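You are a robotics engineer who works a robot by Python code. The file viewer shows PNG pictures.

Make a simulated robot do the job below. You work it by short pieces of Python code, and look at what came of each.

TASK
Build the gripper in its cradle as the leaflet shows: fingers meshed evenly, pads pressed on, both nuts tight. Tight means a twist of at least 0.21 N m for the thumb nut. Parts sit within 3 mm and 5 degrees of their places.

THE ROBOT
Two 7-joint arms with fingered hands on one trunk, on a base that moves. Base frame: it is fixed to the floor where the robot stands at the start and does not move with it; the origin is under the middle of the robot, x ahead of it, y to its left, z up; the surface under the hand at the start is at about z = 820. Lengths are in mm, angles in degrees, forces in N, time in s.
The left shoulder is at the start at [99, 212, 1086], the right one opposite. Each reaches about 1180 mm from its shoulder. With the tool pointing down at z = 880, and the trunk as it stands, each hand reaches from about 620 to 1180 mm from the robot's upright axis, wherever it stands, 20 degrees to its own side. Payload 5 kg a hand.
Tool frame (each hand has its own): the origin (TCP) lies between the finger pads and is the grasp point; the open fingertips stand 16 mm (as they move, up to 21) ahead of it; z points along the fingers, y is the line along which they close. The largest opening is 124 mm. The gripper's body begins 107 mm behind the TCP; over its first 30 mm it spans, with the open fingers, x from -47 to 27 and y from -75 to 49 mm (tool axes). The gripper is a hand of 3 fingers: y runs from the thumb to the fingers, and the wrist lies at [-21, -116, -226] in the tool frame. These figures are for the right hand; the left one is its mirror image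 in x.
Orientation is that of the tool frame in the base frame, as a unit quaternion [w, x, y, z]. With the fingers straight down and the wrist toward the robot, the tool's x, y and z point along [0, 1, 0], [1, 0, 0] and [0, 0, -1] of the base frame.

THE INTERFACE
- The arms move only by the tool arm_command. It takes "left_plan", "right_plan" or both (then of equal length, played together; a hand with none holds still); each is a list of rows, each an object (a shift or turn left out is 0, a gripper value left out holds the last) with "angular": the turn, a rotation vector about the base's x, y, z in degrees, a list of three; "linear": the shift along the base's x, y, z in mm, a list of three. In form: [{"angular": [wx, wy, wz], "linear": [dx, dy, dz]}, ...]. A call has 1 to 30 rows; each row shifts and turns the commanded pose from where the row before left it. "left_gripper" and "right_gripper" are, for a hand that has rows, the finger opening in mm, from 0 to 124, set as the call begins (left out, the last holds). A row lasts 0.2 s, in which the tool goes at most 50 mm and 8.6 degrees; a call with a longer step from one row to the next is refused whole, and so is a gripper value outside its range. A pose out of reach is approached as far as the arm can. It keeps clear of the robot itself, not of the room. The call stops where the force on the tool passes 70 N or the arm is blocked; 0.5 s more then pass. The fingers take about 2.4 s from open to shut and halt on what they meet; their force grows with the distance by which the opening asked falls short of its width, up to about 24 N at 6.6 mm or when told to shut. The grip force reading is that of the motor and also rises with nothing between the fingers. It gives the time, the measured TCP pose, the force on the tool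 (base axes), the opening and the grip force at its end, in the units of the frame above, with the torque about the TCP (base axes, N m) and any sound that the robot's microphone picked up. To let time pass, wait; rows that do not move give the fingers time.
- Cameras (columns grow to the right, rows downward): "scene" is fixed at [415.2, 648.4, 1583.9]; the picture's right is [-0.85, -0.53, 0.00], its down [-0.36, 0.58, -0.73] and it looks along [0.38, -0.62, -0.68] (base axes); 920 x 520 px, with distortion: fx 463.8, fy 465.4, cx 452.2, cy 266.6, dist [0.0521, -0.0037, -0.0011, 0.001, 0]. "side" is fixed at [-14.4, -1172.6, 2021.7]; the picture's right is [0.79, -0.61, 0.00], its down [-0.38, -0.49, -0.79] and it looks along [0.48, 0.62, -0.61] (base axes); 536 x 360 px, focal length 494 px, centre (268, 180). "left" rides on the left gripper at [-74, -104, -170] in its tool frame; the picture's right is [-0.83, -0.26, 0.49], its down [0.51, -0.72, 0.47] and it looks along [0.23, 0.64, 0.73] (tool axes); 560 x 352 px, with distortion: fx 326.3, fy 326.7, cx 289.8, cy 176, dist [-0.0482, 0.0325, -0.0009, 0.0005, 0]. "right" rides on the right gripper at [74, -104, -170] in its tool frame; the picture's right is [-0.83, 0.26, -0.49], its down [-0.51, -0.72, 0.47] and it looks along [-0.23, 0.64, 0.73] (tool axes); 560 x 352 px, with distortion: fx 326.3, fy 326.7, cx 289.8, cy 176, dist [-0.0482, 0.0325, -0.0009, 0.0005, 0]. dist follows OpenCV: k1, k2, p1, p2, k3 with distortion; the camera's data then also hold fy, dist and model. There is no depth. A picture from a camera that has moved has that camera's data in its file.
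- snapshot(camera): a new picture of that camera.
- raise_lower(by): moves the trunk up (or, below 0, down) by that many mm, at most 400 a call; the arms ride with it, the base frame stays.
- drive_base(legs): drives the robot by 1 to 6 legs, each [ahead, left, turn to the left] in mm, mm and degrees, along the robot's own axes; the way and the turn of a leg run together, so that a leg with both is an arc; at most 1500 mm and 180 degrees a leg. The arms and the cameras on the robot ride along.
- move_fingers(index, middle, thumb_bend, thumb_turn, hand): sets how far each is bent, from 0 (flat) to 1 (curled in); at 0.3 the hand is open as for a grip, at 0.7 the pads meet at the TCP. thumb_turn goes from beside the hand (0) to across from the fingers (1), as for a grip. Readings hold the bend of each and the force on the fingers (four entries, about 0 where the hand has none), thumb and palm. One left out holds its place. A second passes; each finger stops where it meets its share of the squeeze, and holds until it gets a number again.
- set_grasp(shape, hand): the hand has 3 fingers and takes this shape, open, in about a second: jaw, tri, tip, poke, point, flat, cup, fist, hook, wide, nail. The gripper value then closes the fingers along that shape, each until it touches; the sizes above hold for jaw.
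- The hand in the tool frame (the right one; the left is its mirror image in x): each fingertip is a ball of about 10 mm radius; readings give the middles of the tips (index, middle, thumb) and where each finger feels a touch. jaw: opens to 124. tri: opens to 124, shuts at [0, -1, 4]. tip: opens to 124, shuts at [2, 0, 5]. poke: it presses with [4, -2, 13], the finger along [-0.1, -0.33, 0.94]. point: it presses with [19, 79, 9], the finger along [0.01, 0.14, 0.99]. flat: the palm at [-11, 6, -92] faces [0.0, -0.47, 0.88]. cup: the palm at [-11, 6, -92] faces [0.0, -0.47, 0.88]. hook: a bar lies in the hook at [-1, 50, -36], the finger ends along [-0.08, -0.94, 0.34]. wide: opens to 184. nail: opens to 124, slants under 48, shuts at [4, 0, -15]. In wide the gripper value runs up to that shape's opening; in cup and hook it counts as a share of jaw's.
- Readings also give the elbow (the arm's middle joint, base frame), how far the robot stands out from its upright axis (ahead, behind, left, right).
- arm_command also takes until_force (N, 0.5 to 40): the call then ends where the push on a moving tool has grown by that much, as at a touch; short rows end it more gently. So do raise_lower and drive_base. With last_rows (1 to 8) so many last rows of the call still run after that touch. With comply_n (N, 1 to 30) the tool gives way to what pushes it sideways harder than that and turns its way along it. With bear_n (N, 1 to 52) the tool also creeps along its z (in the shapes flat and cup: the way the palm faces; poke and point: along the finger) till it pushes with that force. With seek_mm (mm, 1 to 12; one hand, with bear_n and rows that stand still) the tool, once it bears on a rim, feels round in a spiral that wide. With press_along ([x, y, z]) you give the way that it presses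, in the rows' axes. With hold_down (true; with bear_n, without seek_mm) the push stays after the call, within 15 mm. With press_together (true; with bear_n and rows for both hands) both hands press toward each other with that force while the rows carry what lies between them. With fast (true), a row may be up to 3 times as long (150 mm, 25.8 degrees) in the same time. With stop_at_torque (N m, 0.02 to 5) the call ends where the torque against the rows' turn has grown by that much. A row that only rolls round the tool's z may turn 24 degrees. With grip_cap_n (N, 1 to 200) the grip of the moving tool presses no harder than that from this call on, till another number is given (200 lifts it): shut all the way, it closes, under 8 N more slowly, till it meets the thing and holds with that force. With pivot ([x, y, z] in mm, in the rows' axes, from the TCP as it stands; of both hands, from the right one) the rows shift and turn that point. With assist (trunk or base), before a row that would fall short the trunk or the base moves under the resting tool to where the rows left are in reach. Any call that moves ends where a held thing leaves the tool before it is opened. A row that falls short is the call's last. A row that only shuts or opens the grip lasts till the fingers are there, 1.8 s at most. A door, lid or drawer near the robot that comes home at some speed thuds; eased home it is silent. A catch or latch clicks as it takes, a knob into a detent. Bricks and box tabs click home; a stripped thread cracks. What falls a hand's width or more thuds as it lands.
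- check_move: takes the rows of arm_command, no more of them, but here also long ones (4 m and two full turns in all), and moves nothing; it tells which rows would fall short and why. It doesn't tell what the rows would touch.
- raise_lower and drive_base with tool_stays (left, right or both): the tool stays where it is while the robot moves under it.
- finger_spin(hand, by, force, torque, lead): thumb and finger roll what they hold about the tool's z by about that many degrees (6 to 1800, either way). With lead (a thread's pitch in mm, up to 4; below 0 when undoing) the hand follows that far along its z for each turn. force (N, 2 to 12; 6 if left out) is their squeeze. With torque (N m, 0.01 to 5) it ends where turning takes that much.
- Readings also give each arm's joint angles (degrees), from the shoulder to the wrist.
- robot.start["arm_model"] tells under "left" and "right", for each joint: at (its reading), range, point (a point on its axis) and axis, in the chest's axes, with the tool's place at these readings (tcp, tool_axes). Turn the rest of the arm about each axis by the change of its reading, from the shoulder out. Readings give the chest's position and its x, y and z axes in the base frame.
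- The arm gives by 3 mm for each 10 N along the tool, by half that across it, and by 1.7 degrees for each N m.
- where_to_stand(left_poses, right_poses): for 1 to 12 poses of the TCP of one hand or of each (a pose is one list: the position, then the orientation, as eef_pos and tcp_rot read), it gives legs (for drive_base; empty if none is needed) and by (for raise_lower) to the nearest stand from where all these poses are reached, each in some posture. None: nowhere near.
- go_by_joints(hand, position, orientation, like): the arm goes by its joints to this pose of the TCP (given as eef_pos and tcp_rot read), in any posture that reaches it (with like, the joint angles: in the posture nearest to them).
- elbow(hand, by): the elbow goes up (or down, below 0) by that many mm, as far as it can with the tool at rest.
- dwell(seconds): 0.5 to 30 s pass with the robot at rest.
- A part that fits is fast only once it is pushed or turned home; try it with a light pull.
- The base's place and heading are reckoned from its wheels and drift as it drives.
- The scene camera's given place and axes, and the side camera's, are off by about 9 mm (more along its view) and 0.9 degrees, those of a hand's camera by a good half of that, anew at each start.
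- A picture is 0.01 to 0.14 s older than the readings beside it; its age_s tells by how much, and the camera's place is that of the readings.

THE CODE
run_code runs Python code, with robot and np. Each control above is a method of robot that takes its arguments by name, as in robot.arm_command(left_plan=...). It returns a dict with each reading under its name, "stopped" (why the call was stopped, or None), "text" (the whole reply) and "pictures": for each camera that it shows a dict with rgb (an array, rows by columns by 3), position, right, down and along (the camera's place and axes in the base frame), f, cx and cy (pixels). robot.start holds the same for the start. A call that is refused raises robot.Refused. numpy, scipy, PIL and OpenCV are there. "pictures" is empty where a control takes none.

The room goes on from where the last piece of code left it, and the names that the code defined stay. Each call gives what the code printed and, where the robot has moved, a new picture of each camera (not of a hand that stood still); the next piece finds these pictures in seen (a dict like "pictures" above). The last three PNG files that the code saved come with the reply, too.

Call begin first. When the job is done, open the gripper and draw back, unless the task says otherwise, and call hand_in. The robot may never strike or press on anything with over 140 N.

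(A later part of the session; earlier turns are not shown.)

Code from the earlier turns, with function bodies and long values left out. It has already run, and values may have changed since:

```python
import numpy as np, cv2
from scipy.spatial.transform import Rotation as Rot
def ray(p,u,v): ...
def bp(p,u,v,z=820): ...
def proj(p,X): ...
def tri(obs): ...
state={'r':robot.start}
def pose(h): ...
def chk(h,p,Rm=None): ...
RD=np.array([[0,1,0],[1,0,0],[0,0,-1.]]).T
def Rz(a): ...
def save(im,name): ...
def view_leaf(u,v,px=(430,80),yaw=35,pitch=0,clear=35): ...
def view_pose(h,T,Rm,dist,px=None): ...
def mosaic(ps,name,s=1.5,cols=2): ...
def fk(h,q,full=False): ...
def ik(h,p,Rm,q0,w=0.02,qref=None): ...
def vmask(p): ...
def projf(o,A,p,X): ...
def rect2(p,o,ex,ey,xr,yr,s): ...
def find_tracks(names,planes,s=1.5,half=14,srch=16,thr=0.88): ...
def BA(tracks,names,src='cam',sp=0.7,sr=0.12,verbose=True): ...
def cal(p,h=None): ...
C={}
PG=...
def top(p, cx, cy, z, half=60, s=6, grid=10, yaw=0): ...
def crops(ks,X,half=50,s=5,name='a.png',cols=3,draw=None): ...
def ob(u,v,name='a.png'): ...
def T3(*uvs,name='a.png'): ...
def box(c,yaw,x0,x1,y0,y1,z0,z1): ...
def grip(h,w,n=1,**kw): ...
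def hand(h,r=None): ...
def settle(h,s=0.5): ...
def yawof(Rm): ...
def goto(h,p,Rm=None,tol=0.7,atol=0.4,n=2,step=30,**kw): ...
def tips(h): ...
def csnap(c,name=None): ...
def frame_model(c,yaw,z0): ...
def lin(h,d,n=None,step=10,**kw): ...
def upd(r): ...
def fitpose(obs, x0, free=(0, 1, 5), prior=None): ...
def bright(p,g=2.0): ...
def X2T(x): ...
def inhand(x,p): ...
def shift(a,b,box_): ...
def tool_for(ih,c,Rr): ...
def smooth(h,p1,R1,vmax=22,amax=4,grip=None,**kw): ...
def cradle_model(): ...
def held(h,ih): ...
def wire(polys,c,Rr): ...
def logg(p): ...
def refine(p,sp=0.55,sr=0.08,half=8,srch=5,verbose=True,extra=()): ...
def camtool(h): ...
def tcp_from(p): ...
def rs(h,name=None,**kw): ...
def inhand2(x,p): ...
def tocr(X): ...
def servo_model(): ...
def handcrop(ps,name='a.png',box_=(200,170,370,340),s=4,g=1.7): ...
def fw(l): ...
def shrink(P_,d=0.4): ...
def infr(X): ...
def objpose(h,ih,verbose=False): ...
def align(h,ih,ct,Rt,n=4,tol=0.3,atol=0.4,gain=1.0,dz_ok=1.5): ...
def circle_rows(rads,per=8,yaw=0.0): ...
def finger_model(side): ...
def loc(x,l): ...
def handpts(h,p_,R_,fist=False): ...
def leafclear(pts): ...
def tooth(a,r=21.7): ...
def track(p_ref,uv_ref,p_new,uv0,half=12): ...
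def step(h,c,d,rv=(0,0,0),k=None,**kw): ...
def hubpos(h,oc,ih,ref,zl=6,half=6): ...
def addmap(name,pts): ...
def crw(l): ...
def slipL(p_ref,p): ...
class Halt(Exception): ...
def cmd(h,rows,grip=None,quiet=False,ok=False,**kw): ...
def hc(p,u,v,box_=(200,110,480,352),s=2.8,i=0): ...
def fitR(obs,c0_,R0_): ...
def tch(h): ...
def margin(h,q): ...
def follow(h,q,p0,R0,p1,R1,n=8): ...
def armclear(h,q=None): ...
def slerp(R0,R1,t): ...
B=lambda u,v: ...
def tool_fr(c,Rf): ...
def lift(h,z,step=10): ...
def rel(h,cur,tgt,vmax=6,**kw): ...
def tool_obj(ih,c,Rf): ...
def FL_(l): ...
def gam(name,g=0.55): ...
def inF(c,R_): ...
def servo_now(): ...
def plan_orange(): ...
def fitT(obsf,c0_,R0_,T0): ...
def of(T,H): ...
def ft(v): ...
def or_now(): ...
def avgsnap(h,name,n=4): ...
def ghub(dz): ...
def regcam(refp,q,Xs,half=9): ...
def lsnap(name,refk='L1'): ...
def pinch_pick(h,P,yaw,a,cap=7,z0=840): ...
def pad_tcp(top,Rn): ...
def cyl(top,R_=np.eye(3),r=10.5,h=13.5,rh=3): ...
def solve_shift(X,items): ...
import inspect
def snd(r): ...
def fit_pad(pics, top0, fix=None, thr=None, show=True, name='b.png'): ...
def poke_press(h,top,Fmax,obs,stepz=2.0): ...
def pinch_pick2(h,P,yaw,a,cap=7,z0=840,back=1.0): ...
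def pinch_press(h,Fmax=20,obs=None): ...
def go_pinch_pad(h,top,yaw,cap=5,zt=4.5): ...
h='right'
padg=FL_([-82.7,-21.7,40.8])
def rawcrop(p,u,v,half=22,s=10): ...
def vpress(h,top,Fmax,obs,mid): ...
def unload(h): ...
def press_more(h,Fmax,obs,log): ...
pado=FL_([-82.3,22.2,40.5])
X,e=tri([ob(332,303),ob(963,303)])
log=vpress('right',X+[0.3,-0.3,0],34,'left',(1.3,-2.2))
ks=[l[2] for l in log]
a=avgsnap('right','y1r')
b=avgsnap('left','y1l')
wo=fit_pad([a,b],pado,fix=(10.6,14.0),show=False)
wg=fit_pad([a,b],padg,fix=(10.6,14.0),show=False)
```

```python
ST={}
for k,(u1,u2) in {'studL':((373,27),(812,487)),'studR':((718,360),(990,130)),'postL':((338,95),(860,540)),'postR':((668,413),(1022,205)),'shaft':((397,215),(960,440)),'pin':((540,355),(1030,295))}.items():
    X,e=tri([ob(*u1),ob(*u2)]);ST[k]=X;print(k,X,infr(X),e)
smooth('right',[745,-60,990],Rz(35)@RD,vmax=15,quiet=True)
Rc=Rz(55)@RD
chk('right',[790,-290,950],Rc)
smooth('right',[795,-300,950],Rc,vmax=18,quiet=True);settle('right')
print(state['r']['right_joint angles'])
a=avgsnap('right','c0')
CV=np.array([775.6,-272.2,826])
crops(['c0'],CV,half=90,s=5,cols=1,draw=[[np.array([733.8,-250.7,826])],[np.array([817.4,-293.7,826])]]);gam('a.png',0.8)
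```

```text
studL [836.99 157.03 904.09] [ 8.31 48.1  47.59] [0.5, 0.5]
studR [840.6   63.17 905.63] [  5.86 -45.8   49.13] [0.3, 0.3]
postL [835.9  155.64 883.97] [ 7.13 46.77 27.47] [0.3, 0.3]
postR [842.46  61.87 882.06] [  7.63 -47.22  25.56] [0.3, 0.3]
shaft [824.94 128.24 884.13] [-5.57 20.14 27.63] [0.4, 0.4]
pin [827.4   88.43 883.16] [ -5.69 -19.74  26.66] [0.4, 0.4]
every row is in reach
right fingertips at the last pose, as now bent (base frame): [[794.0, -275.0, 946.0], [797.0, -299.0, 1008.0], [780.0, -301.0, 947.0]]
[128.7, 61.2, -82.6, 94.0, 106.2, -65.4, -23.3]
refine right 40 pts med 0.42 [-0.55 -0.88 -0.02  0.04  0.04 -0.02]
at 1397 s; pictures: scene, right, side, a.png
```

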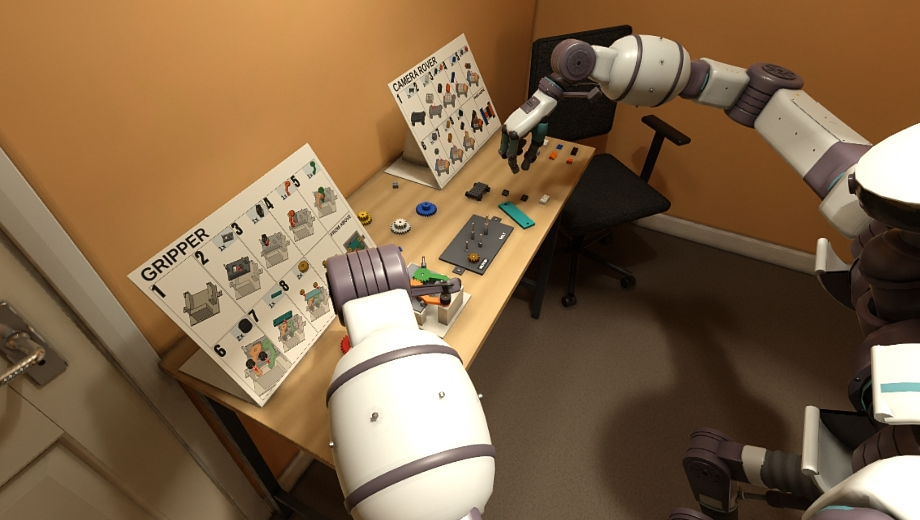

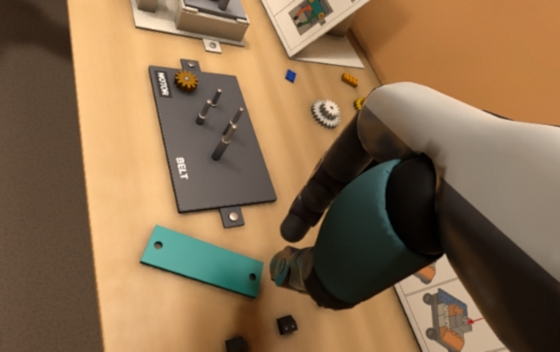

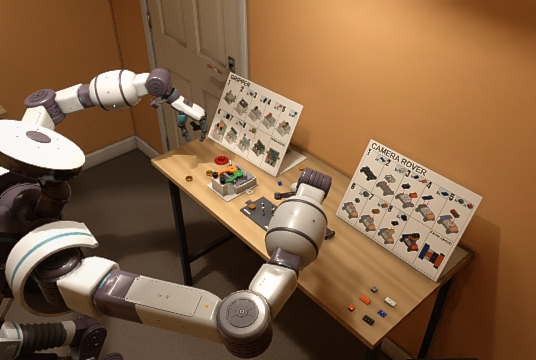

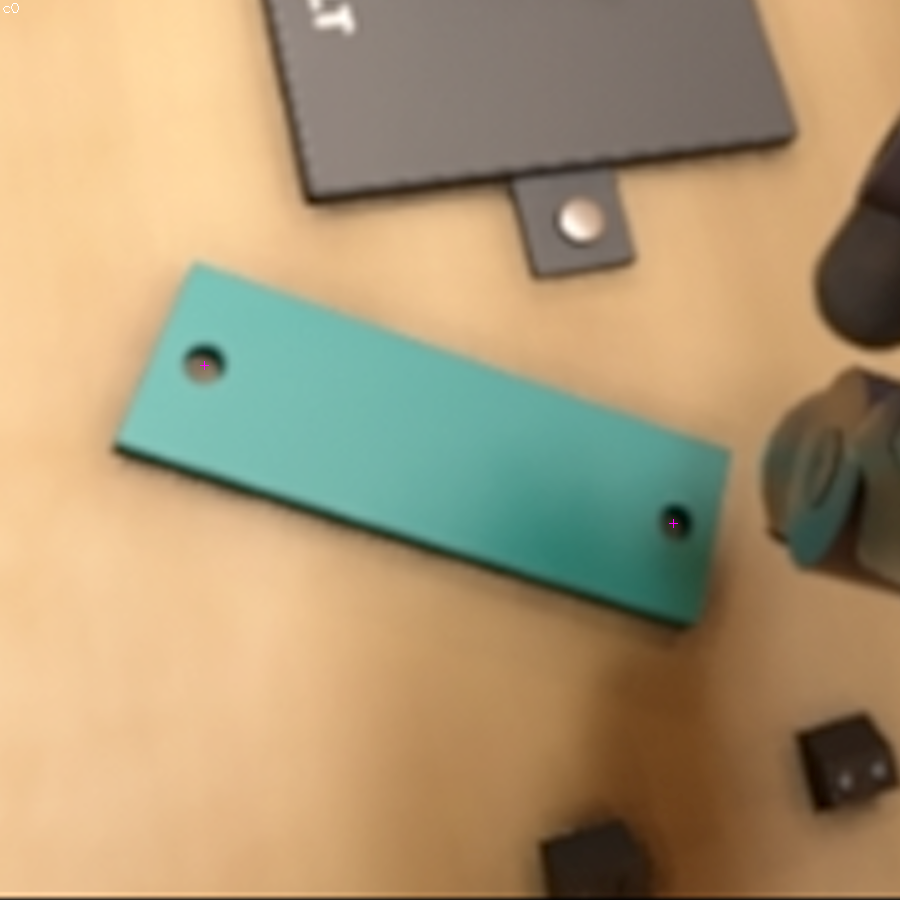

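```python
pts={'A':(195,262),'B':(730,450),'C':(699,622),'D':(113,441),'h1':(204,363),'h2':(676,521)}
for z in (825,826,827):
    W={k:bp(*ob(*u),z) for k,u in pts.items()}
    c=(W['h1']+W['h2'])/2;ex=(W['h2']-W['h1']);L=np.linalg.norm(ex);ex/=L;ey=np.array([-ex[1],ex[0],0])
    print(z,c,L,np.degrees(np.arctan2(ex[1],ex[0])),{k:np.array([(v-c)@ex,(v-c)@ey]).round(1) for k,v in W.items()})
def zoom(p,u,v,half,s):
    M=np.array([[s,0,-(u-half)*s],[0,s,-(v-half)*s]],float)
    return cv2.warpAffine(np.ascontiguousarray(p['rgb']),M,(2*half*s,2*half*s),flags=cv2.INTER_CUBIC)
mosaic([zoom(C['x4r'],325,95,45,7),zoom(C['x4r'],268,57,45,7),zoom(C['y0r'],257,55,45,7),zoom(C['y0r'],312,88,45,7)],'b.png',1,2)
```

```text
825 [ 776.34 -271.59  825.  ] 94.99585335970264 -27.097203571138635 {'A': array([-55.9,  17.5]), 'B': array([55.8, 17.8]), 'C': array([ 56.5, -17.6]), 'D': array([-56.6, -18.1]), 'h1': array([-47.5,   0. ]), 'h2': array([47.5,  0. ])}
826 [ 775.99 -271.82  826.  ] 94.68138371419 -27.097203571138618 {'A': array([-55.7,  17.5]), 'B': array([55.6, 17.7]), 'C': array([ 56.3, -17.5]), 'D': array([-56.4, -18.1]), 'h1': array([-47.3,  -0. ]), 'h2': array([47.3,  0. ])}
827 [ 775.65 -272.05  827.  ] 94.36691406867737 -27.097203571138593 {'A': array([-55.5,  17.4]), 'B': array([55.5, 17.6]), 'C': array([ 56.1, -17.5]), 'D': array([-56.2, -18. ]), 'h1': array([-47.2,  -0. ]), 'h2': array([47.2, -0. ])}
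at 1397 s; pictures: b.png
```

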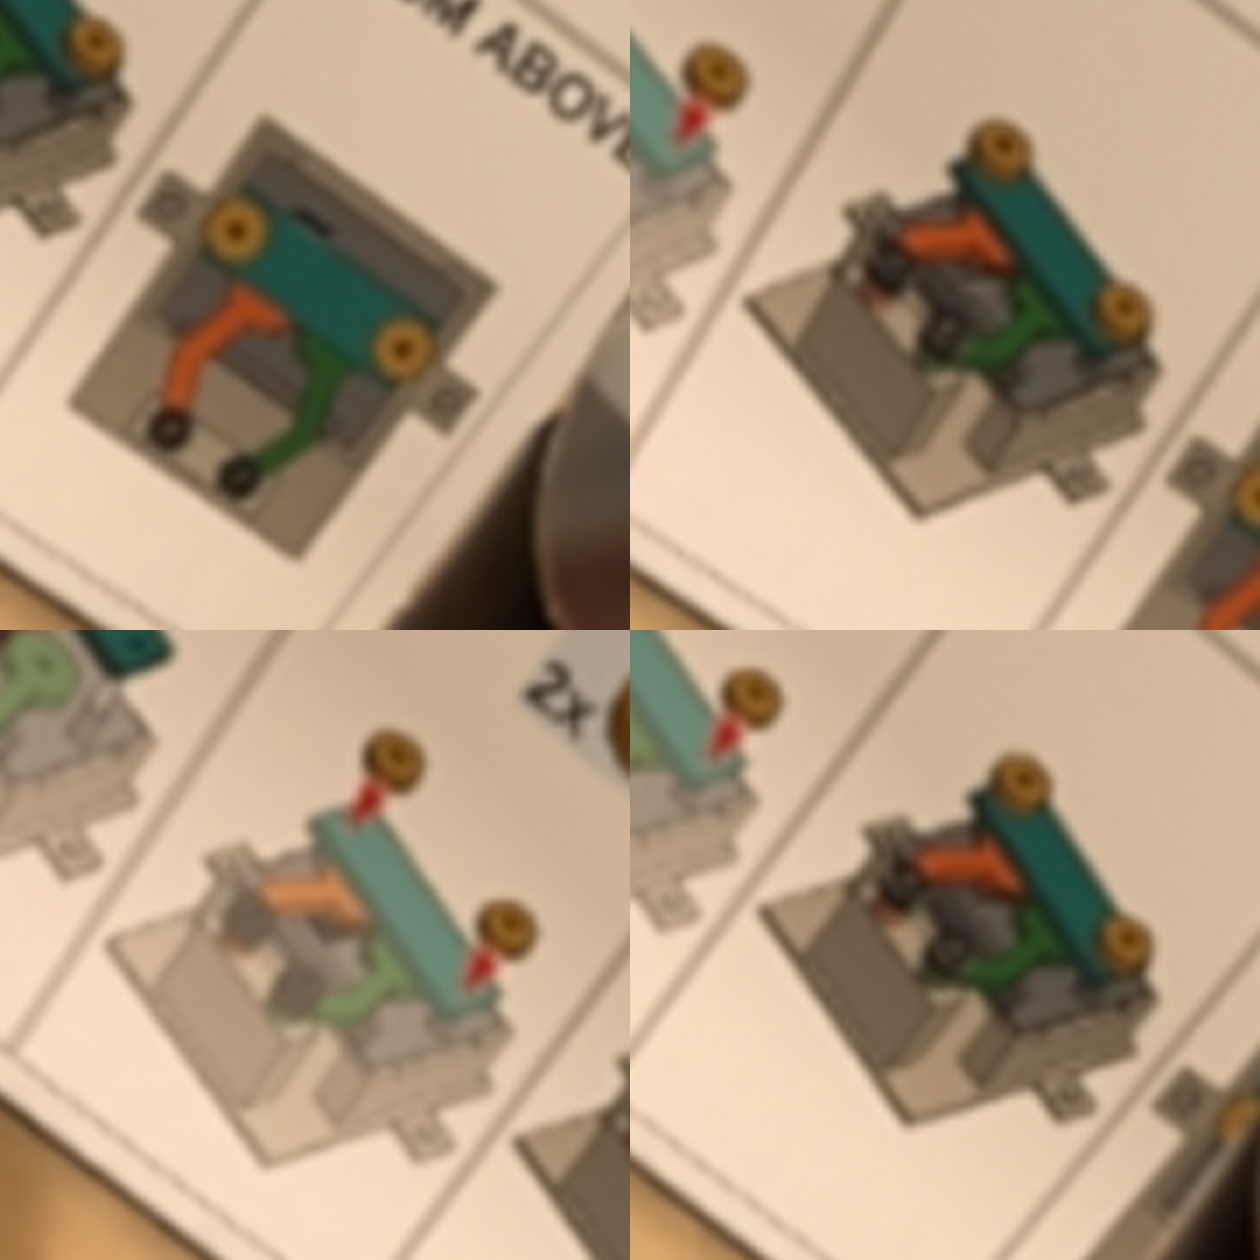

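```python
c_,n_=PG;print(c_,n_)
def onplane(p,u,v):
    r=ray(p,u,v);o=np.array(p['position']);return o+r*((c_-o)@n_)/(r@n_)
ex=np.cross([0,0,1],n_);ex/=np.linalg.norm(ex);ey=np.cross(n_,ex)
ims=[]
for k,(u,v) in (('x4r',(323,98)),('x0r',(323,98))):
    p=C[k];O=onplane(p,u,v)
    s=10;N=800
    gx,gy=np.meshgrid((np.arange(N)-N/2)/s,(np.arange(N)-N/2)/s)
    Xw=O+gx[...,None]*ex-gy[...,None]*ey
    uv=proj(p,Xw.reshape(-1,3)).reshape(N,N,2).astype(np.float32)
    ims.append(cv2.remap(np.ascontiguousarray(p['rgb']),uv[...,0],uv[...,1],cv2.INTER_CUBIC))
mosaic(ims,'a.png',1,2);gam('a.png',0.8)
```

```text
[999.48 245.33 918.66] [-0.86 -0.11  0.5 ]
at 1397 s; pictures: a.png
```

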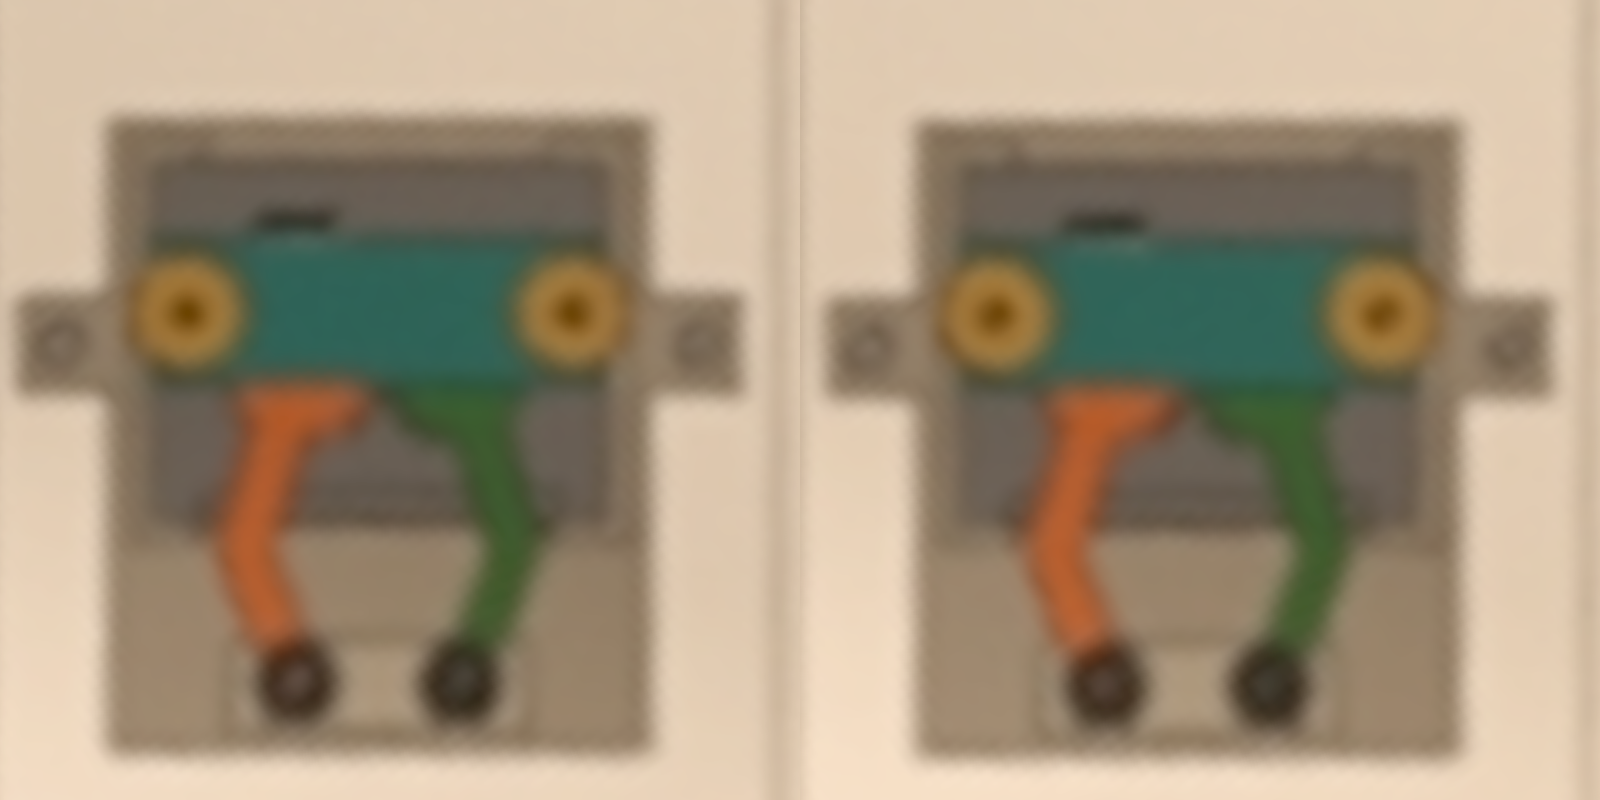

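```python
smooth('right',[770,-150,985],Rz(42)@RD,vmax=18,quiet=True)
smooth('right',[760,-35,965],Rz(35)@RD,vmax=15,quiet=True);settle('right')
h='left'
smooth(h,[750,160,965],Rz(-30)@RD,vmax=14,quiet=True);settle(h);hand(h)
a=avgsnap('right','g_r');b=avgsnap('left','g_l')
def holes(a,b,show=True):
    out=[]
    for top in (pado,padg):
        w=fit_pad([a,b],top,fix=(10.6,14.0),show=False);out.append(w[:3])
    print(infr(out[0]),infr(out[1]));return out
wo,wg=holes(a,b)
go_pinch_pad('left',[wo[0],wo[1],897.0],-30,cap=4,zt=3.5)
b0=avgsnap('right','w0',n=2)
l=infr(wo);dd=FL_([l[0]-0.2,20.0,40])-FL_([l[0],l[1],40]);print(dd)
for i in range(3):
    lin(h,[dd[0]/3,dd[1]/3,0.15],n=2,quiet=True,ok=True);r=settle(h,0.7);print(r['left_mean force'])
b1=avgsnap('right','w1',n=2)
crops(['w0','w1'],FL_([-50,0,25]),half=60,s=6,cols=2);gam('a.png',0.8)
```

```text
tip w 27.1 gf 0.1 tips [[-1.4, 23.9, 6.3], [12.7, -5.0, -57.5], [0.1, -26.3, 4.1]] ff [0.0, 0.1, 0.0, 0.0, 0.1, 0.0] bend [0.59, 0.93, 0.61, 1.0] {}
refine right 70 pts med 0.18 [ 0.26 -0.23 -0.76 -0.01  0.09 -0.04]
refine left 72 pts med 0.29 [-1.27 -0.67  0.69  0.03  0.02  0.01]
pad fit [747.34 127.46 897.91  10.62  14.  ] res 0.23663429953148807 [55, 51]
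pad fit [750.13  82.51 896.48  10.84  14.01] res 0.4659647393031321 [44, 56]
[-83.06  24.37  41.41] [-83.17 -20.66  39.98]
refine left 43 pts med 0.4 [-0.09  0.05 -0.01 -0.03  0.02 -0.02]
refine left 43 pts med 0.49 [ 0.17  0.22 -0.53 -0.06  0.01 -0.05]
[-0.6   0.13 19.04]
refine left 43 pts med 0.35 [-0.12  0.03 -0.32 -0.05  0.03  0.01]
[ 0.69 -0.19  0.08] [0.12, 0.04, -0.06]
tip w 15.6 gf 3.9 tips [[-3.6, 16.3, 6.5], [13.0, -3.7, -65.3], [-0.1, -21.5, 3.9]] ff [3.7, 0.1, 0.0, 0.0, 4.0, 0.0] bend [0.64, 0.98, 0.64, 1.0] {'left_touch': [[-0.7, 9.7, 6.4], None, [0.5, -12.6, 3.7]]}
[-0.24, 0.06, 0.1]
refine right 57 pts med 0.18 [ 0.27 -0.14 -0.73 -0.03  0.08 -0.04]
[ 0.08 -4.38  0.  ]
[0.88, 0.13, 0.11]
[0.39, -0.11, 0.36]
[0.42, 0.22, 0.42]
refine right 55 pts med 0.15 [ 0.27 -0.17 -0.65 -0.03  0.08 -0.04]
at 1421 s; pictures: scene, right, left, side, a.png
```

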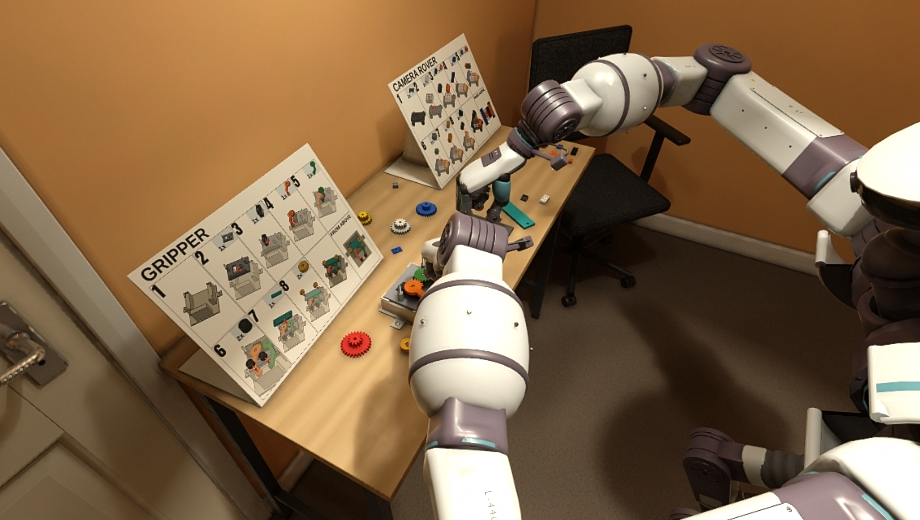

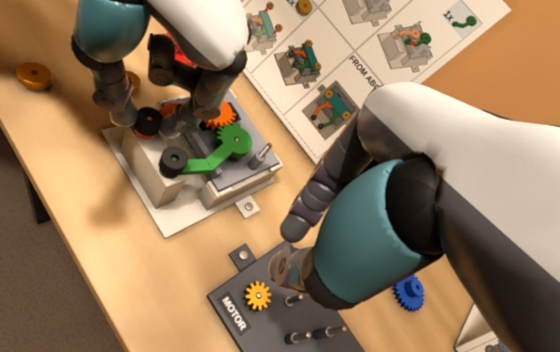

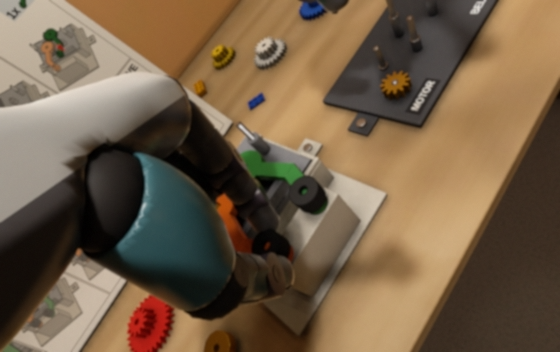

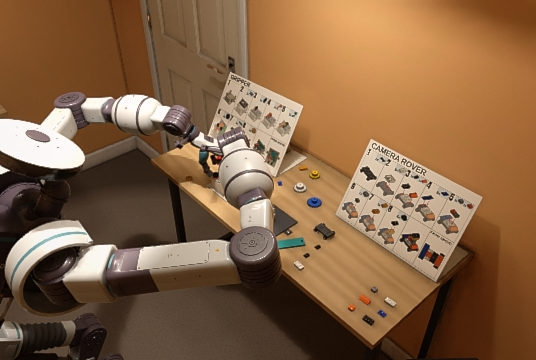

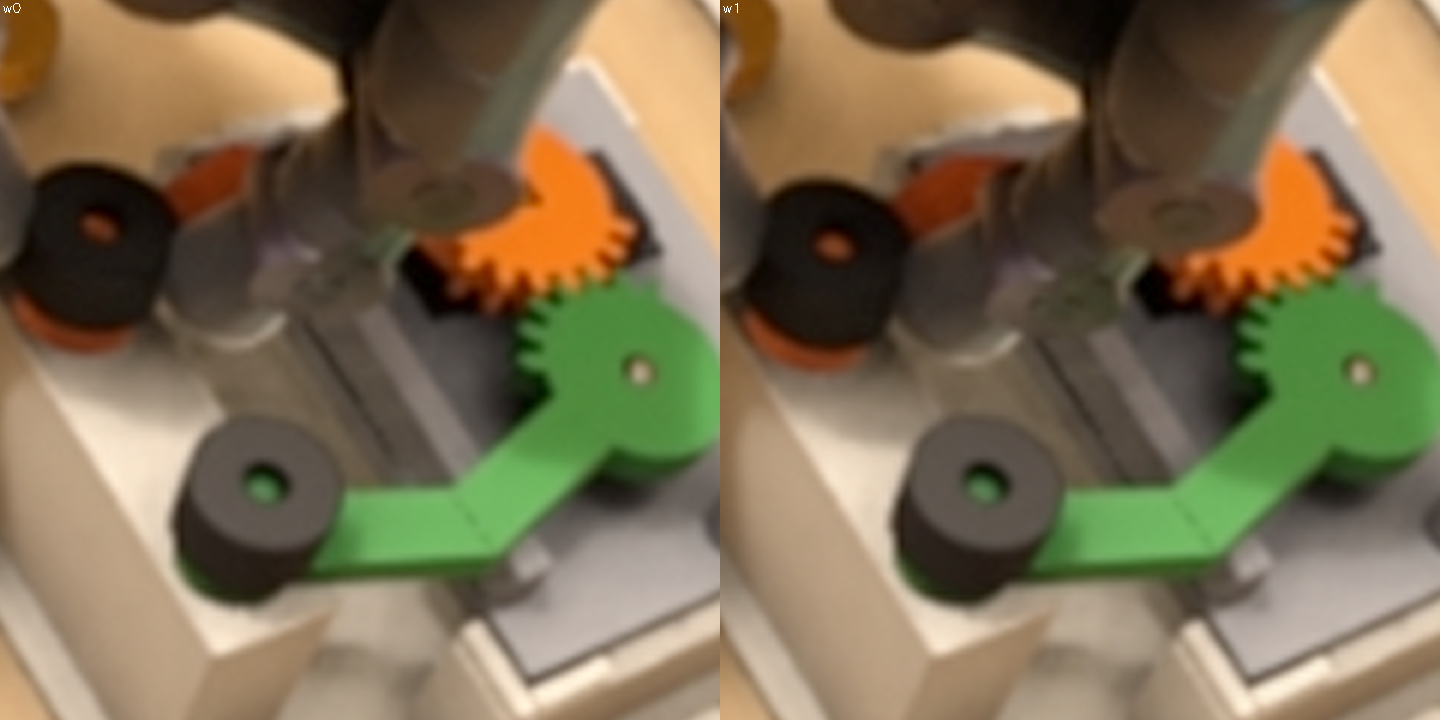

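```python
r=grip(h,29,n=5,grip_cap_n=200,ok=True);r=settle(h);print(r['left_mean force'],tch(h))
lift(h,965,step=7);settle(h);assert pose(h)[0][2]>960
smooth(h,[742,165,965],pose(h)[1],vmax=12,quiet=True);settle(h)
a=avgsnap('right','g_r');b=avgsnap('left','g_l')
pado=FL_([-83,20,40.5])
wo,wg=holes(a,b)
crops(['g_r','g_l'],FL_([-35,0,25]),half=75,s=5,cols=2);gam('a.png',0.8)
```

```text
[0.12, 0.2, 0.35] None
refine right 75 pts med 0.17 [ 0.29 -0.31 -0.77 -0.01  0.08 -0.03]
refine left 75 pts med 0.37 [-0.04 -0.44  0.25 -0.   -0.04  0.01]
pad fit [746.78 124.44 898.    10.61  14.  ] res 0.22849725299452928 [59, 49]
pad fit [749.83  81.   896.63  10.85  14.01] res 0.4825644704156673 [46, 55]
[-83.81  21.39  41.5 ] [-83.57 -22.15  40.13]
at 1429 s; pictures: scene, left, side, a.png
```

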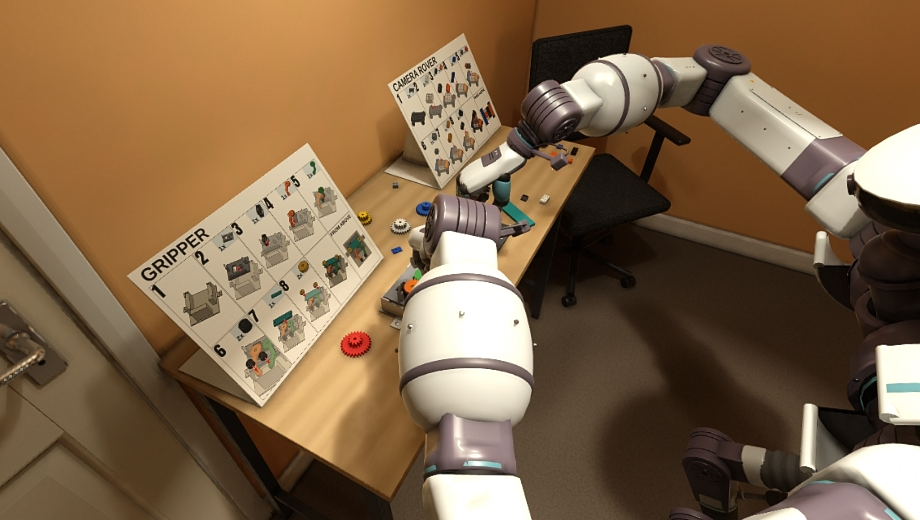

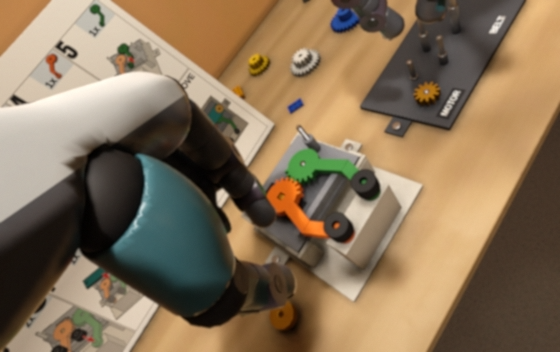

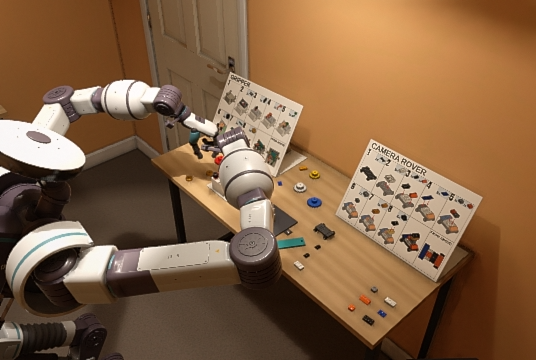

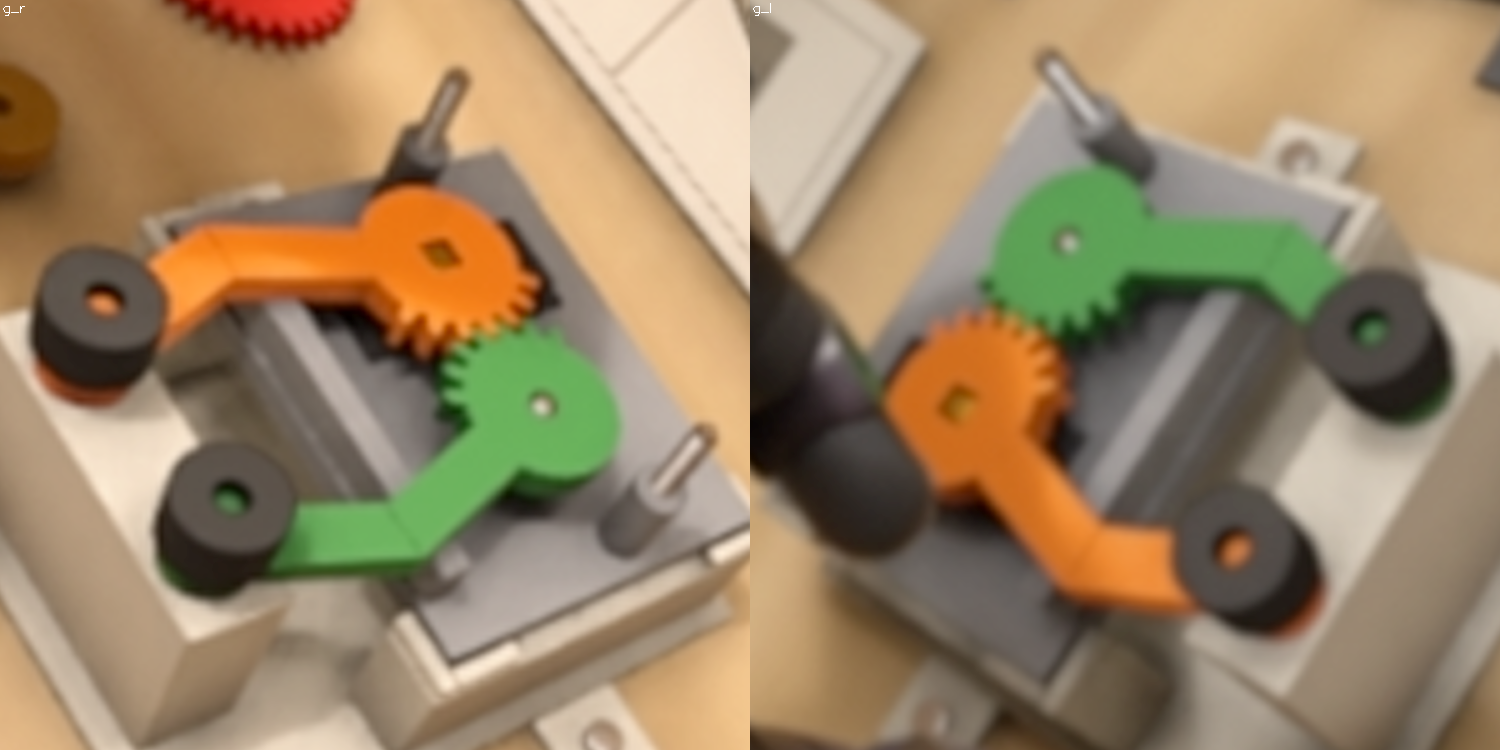

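```python
smooth('left',[765,250,975],Rz(-35)@RD,vmax=14,quiet=True)
h='right'
smooth(h,[770,-150,985],Rz(48)@RD,vmax=18,quiet=True)
Rc=Rz(62.9)@RD
smooth(h,[776,-272,930],Rc,vmax=16,quiet=True)
upd(robot.set_grasp(shape='nail',hand='right'));grip(h,46,n=6,grip_cap_n=200);settle(h);hand(h)
print(state['r']['right_joint angles'])
a=avgsnap('right','c1')
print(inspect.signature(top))
crops(['c0','c1'],CV,half=130,s=3,cols=2);gam('a.png',0.8)
sc=csnap('scene');sd=csnap('side')
crops([sc,sd],pose(h)[0],half=45,s=7,cols=2,name='b.png')
```

```text
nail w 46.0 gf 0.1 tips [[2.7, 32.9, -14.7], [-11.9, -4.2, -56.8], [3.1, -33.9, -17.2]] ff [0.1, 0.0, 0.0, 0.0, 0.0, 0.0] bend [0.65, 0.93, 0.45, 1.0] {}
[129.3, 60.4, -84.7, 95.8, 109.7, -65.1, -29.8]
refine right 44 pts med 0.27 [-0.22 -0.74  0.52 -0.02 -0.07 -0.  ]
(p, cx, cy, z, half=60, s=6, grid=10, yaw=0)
at 1441 s; pictures: scene, right, left, side, a.png, b.png
```

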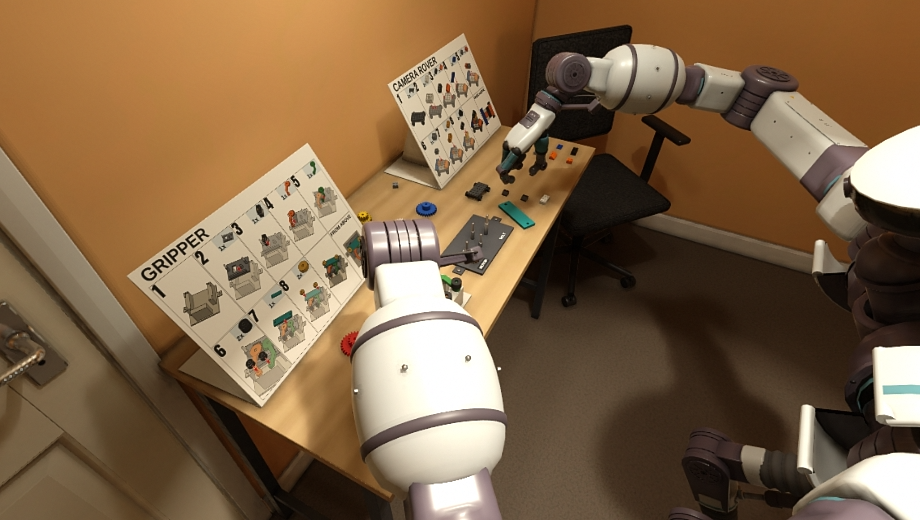

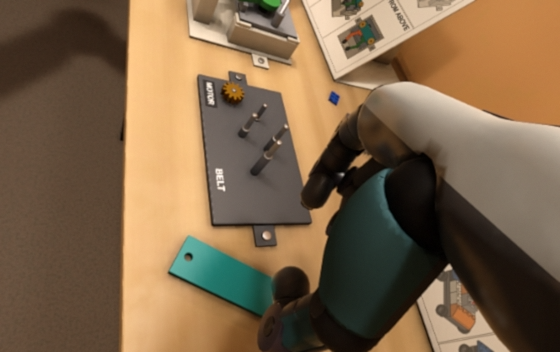

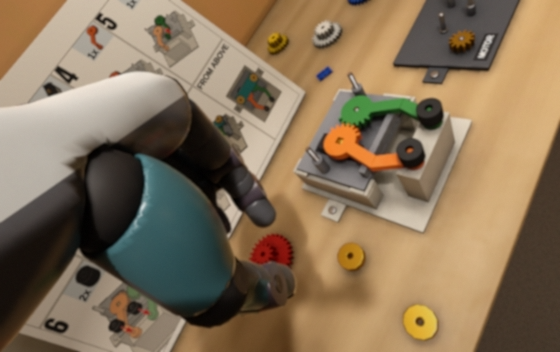

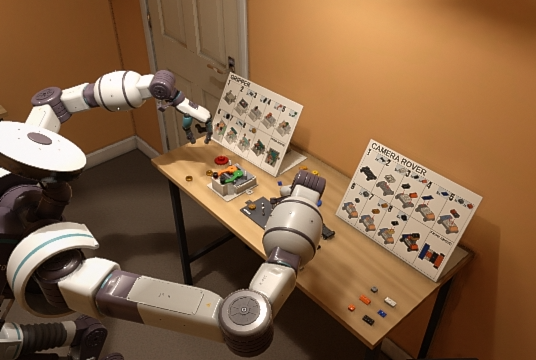

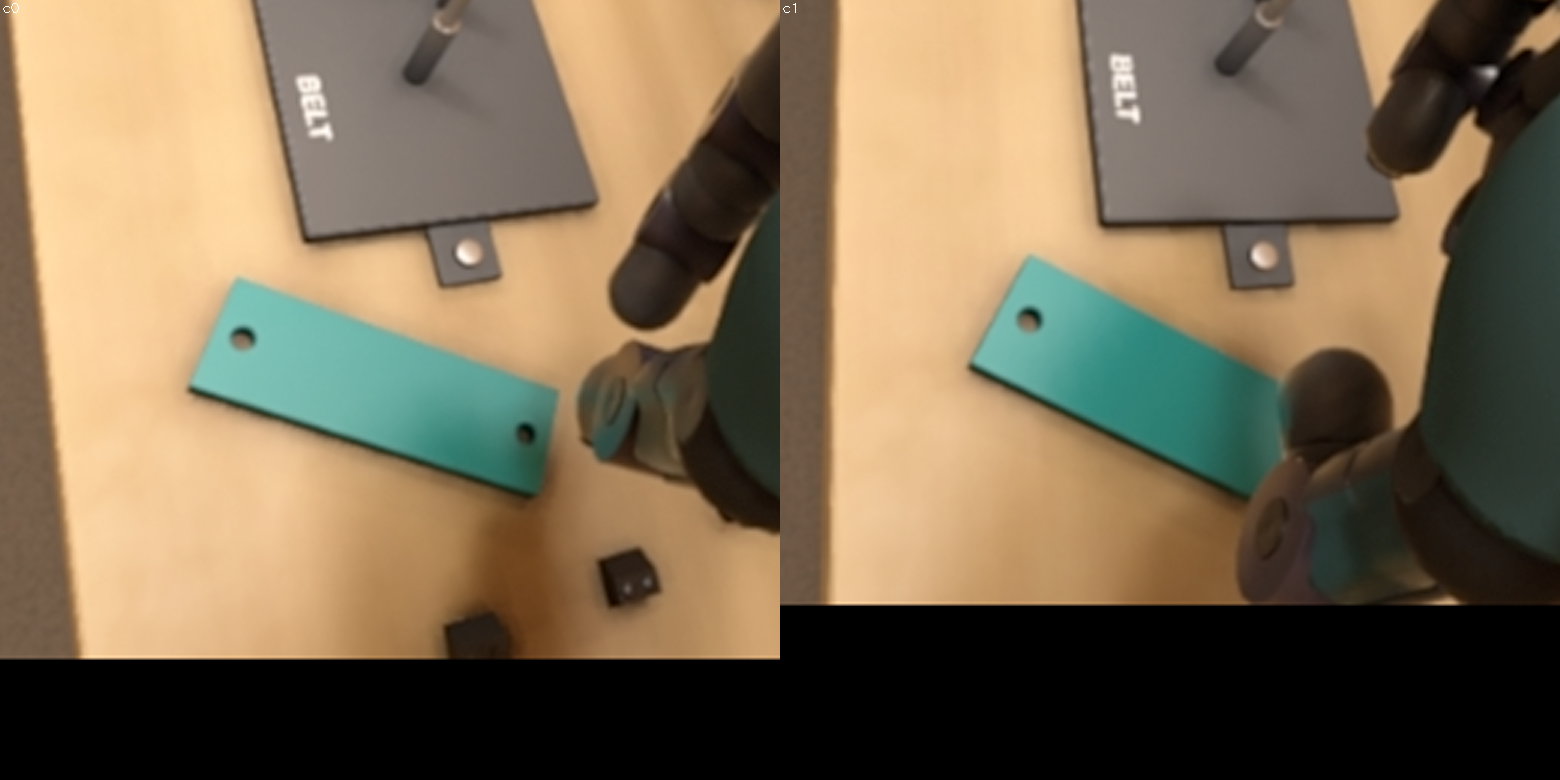

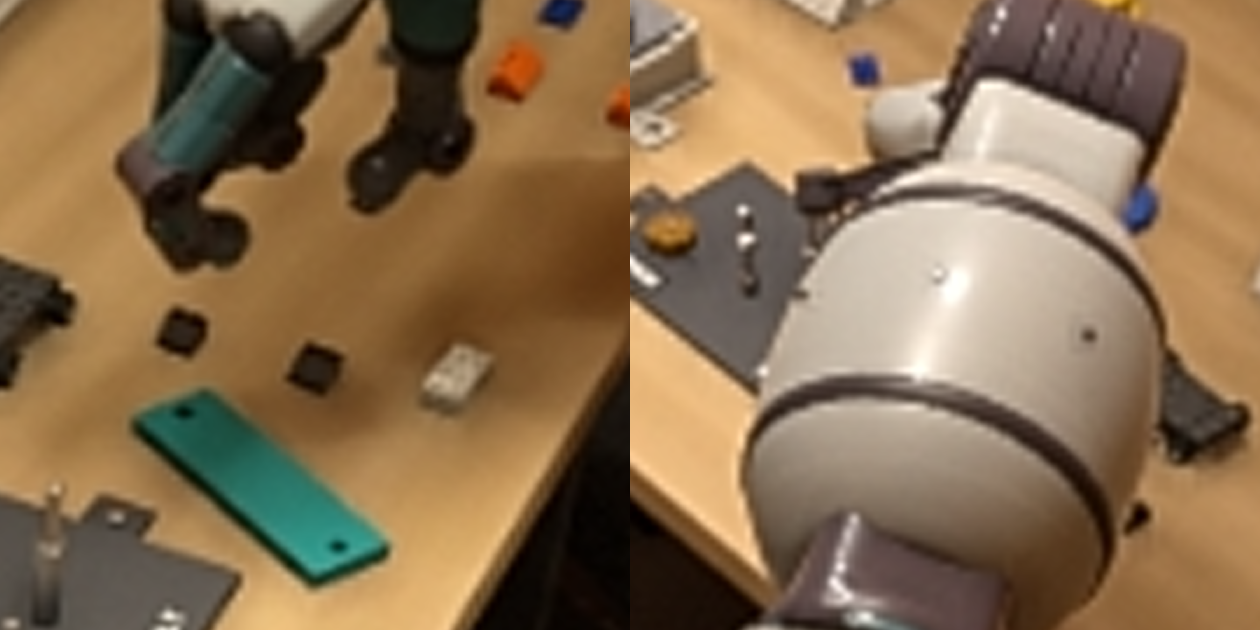

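```python
CVc=np.array([775.9,-271.9,826.3]);exc=np.array([np.cos(np.radians(-27.1)),np.sin(np.radians(-27.1)),0]);eyc=np.array([-exc[1],exc[0],0])
for k,(u,z) in {'tabA':((442,287),823),'tabB':((500,276),823),'tabC':((428,232),823),'boardL':((306,238),825),'boardR':((597,202),825),'brick1':((478,635),828),'brick1L':((445,628),828),'brick2':((628,577),828),'pin':((416,75),825)}.items():
    X=bp(*ob(*u),z);print(k,X,np.array([(X-CVc)@exc,(X-CVc)@eyc]).round(1))
X=tri([ob(243,338),ob(1030,320)]);print(X)
```

```text
tabA [ 801.   -239.47  823.  ] [ 7.6 40.3]
tabB [ 823.38 -237.53  823.  ] [26.6 52.2]
tabC [ 799.98 -218.89  823.  ] [-2.7 58.2]
boardL [ 757.26 -218.99  825.  ] [-40.7  38.6]
boardR [ 870.3  -211.88  825.  ] [56.7 96.4]
brick1 [ 787.89 -347.95  828.  ] [ 45.3 -62.2]
brick1L [ 778.57 -343.57  828.  ] [ 35.  -62.6]
brick2 [ 841.02 -344.79  828.  ] [ 91.2 -35.2]
pin [ 806.8  -155.78  825.  ] [-25.4 117.5]
(array([ 733.52, -251.13,  828.11]), [0.2, 0.2])
at 1441 s; pictures: none, as the robot has not moved
```

```python
CVc=np.array([775.6,-272.2,827.0])
def cover_wire(c,R_,t=6):
    o=[]
    for z in (0,-t): o.append([c+R_@np.array([x,y,z]) for x,y in((-56,-17.7),(56,-17.7),(56,17.7),(-56,17.7),(-56,-17.7))])
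    an=np.linspace(0,2*np.pi,25)
    for s_ in(-47,47): o.append([c+R_@np.array([s_+3.85*np.cos(t_),3.85*np.sin(t_),0]) for t_ in an])
    return o
RC0=Rz(-27.1)
G=CVc-4*exc
Rc=Rz(62.9)@RD
pn=np.array([G[0],G[1],832.])-Rc@np.array([3.0,-0.5,0])
pR,RR=tcp_from(a)
rel(h,(pR,RR),(pn+[0,0,25],Rc),vmax=10)
a=rs(h);pR,RR=tcp_from(a)
rel(h,(pR,RR),(pn,Rc),vmax=5,until_force=1.5)
a=avgsnap(h,'c2');pR,RR=tcp_from(a);print(pR-pn,Rot.from_matrix(RR@Rc.T).as_rotvec(degrees=True),state['r']['right_mean force'])
sc=csnap('scene')
crops(['c2'],CVc,half=110,s=4,cols=1,draw=cover_wire(CVc,RC0));gam('a.png',0.7)
crops([sc],CVc,half=40,s=12,cols=1,name='b.png')
```

```text
refine right 16 pts med 0.8 [ 0.42 -0.4  -0.49 -0.08  0.02  0.  ]
refine right 8 pts med 0.5 [ 0.38 -0.59 -0.25 -0.06 -0.03  0.02]
[ 0.35 -0.44 -0.74] [-0.03 -0.12  0.39] [0.22, 0.71, -0.04]
at 1446 s; pictures: scene, right, side, a.png, b.png
```

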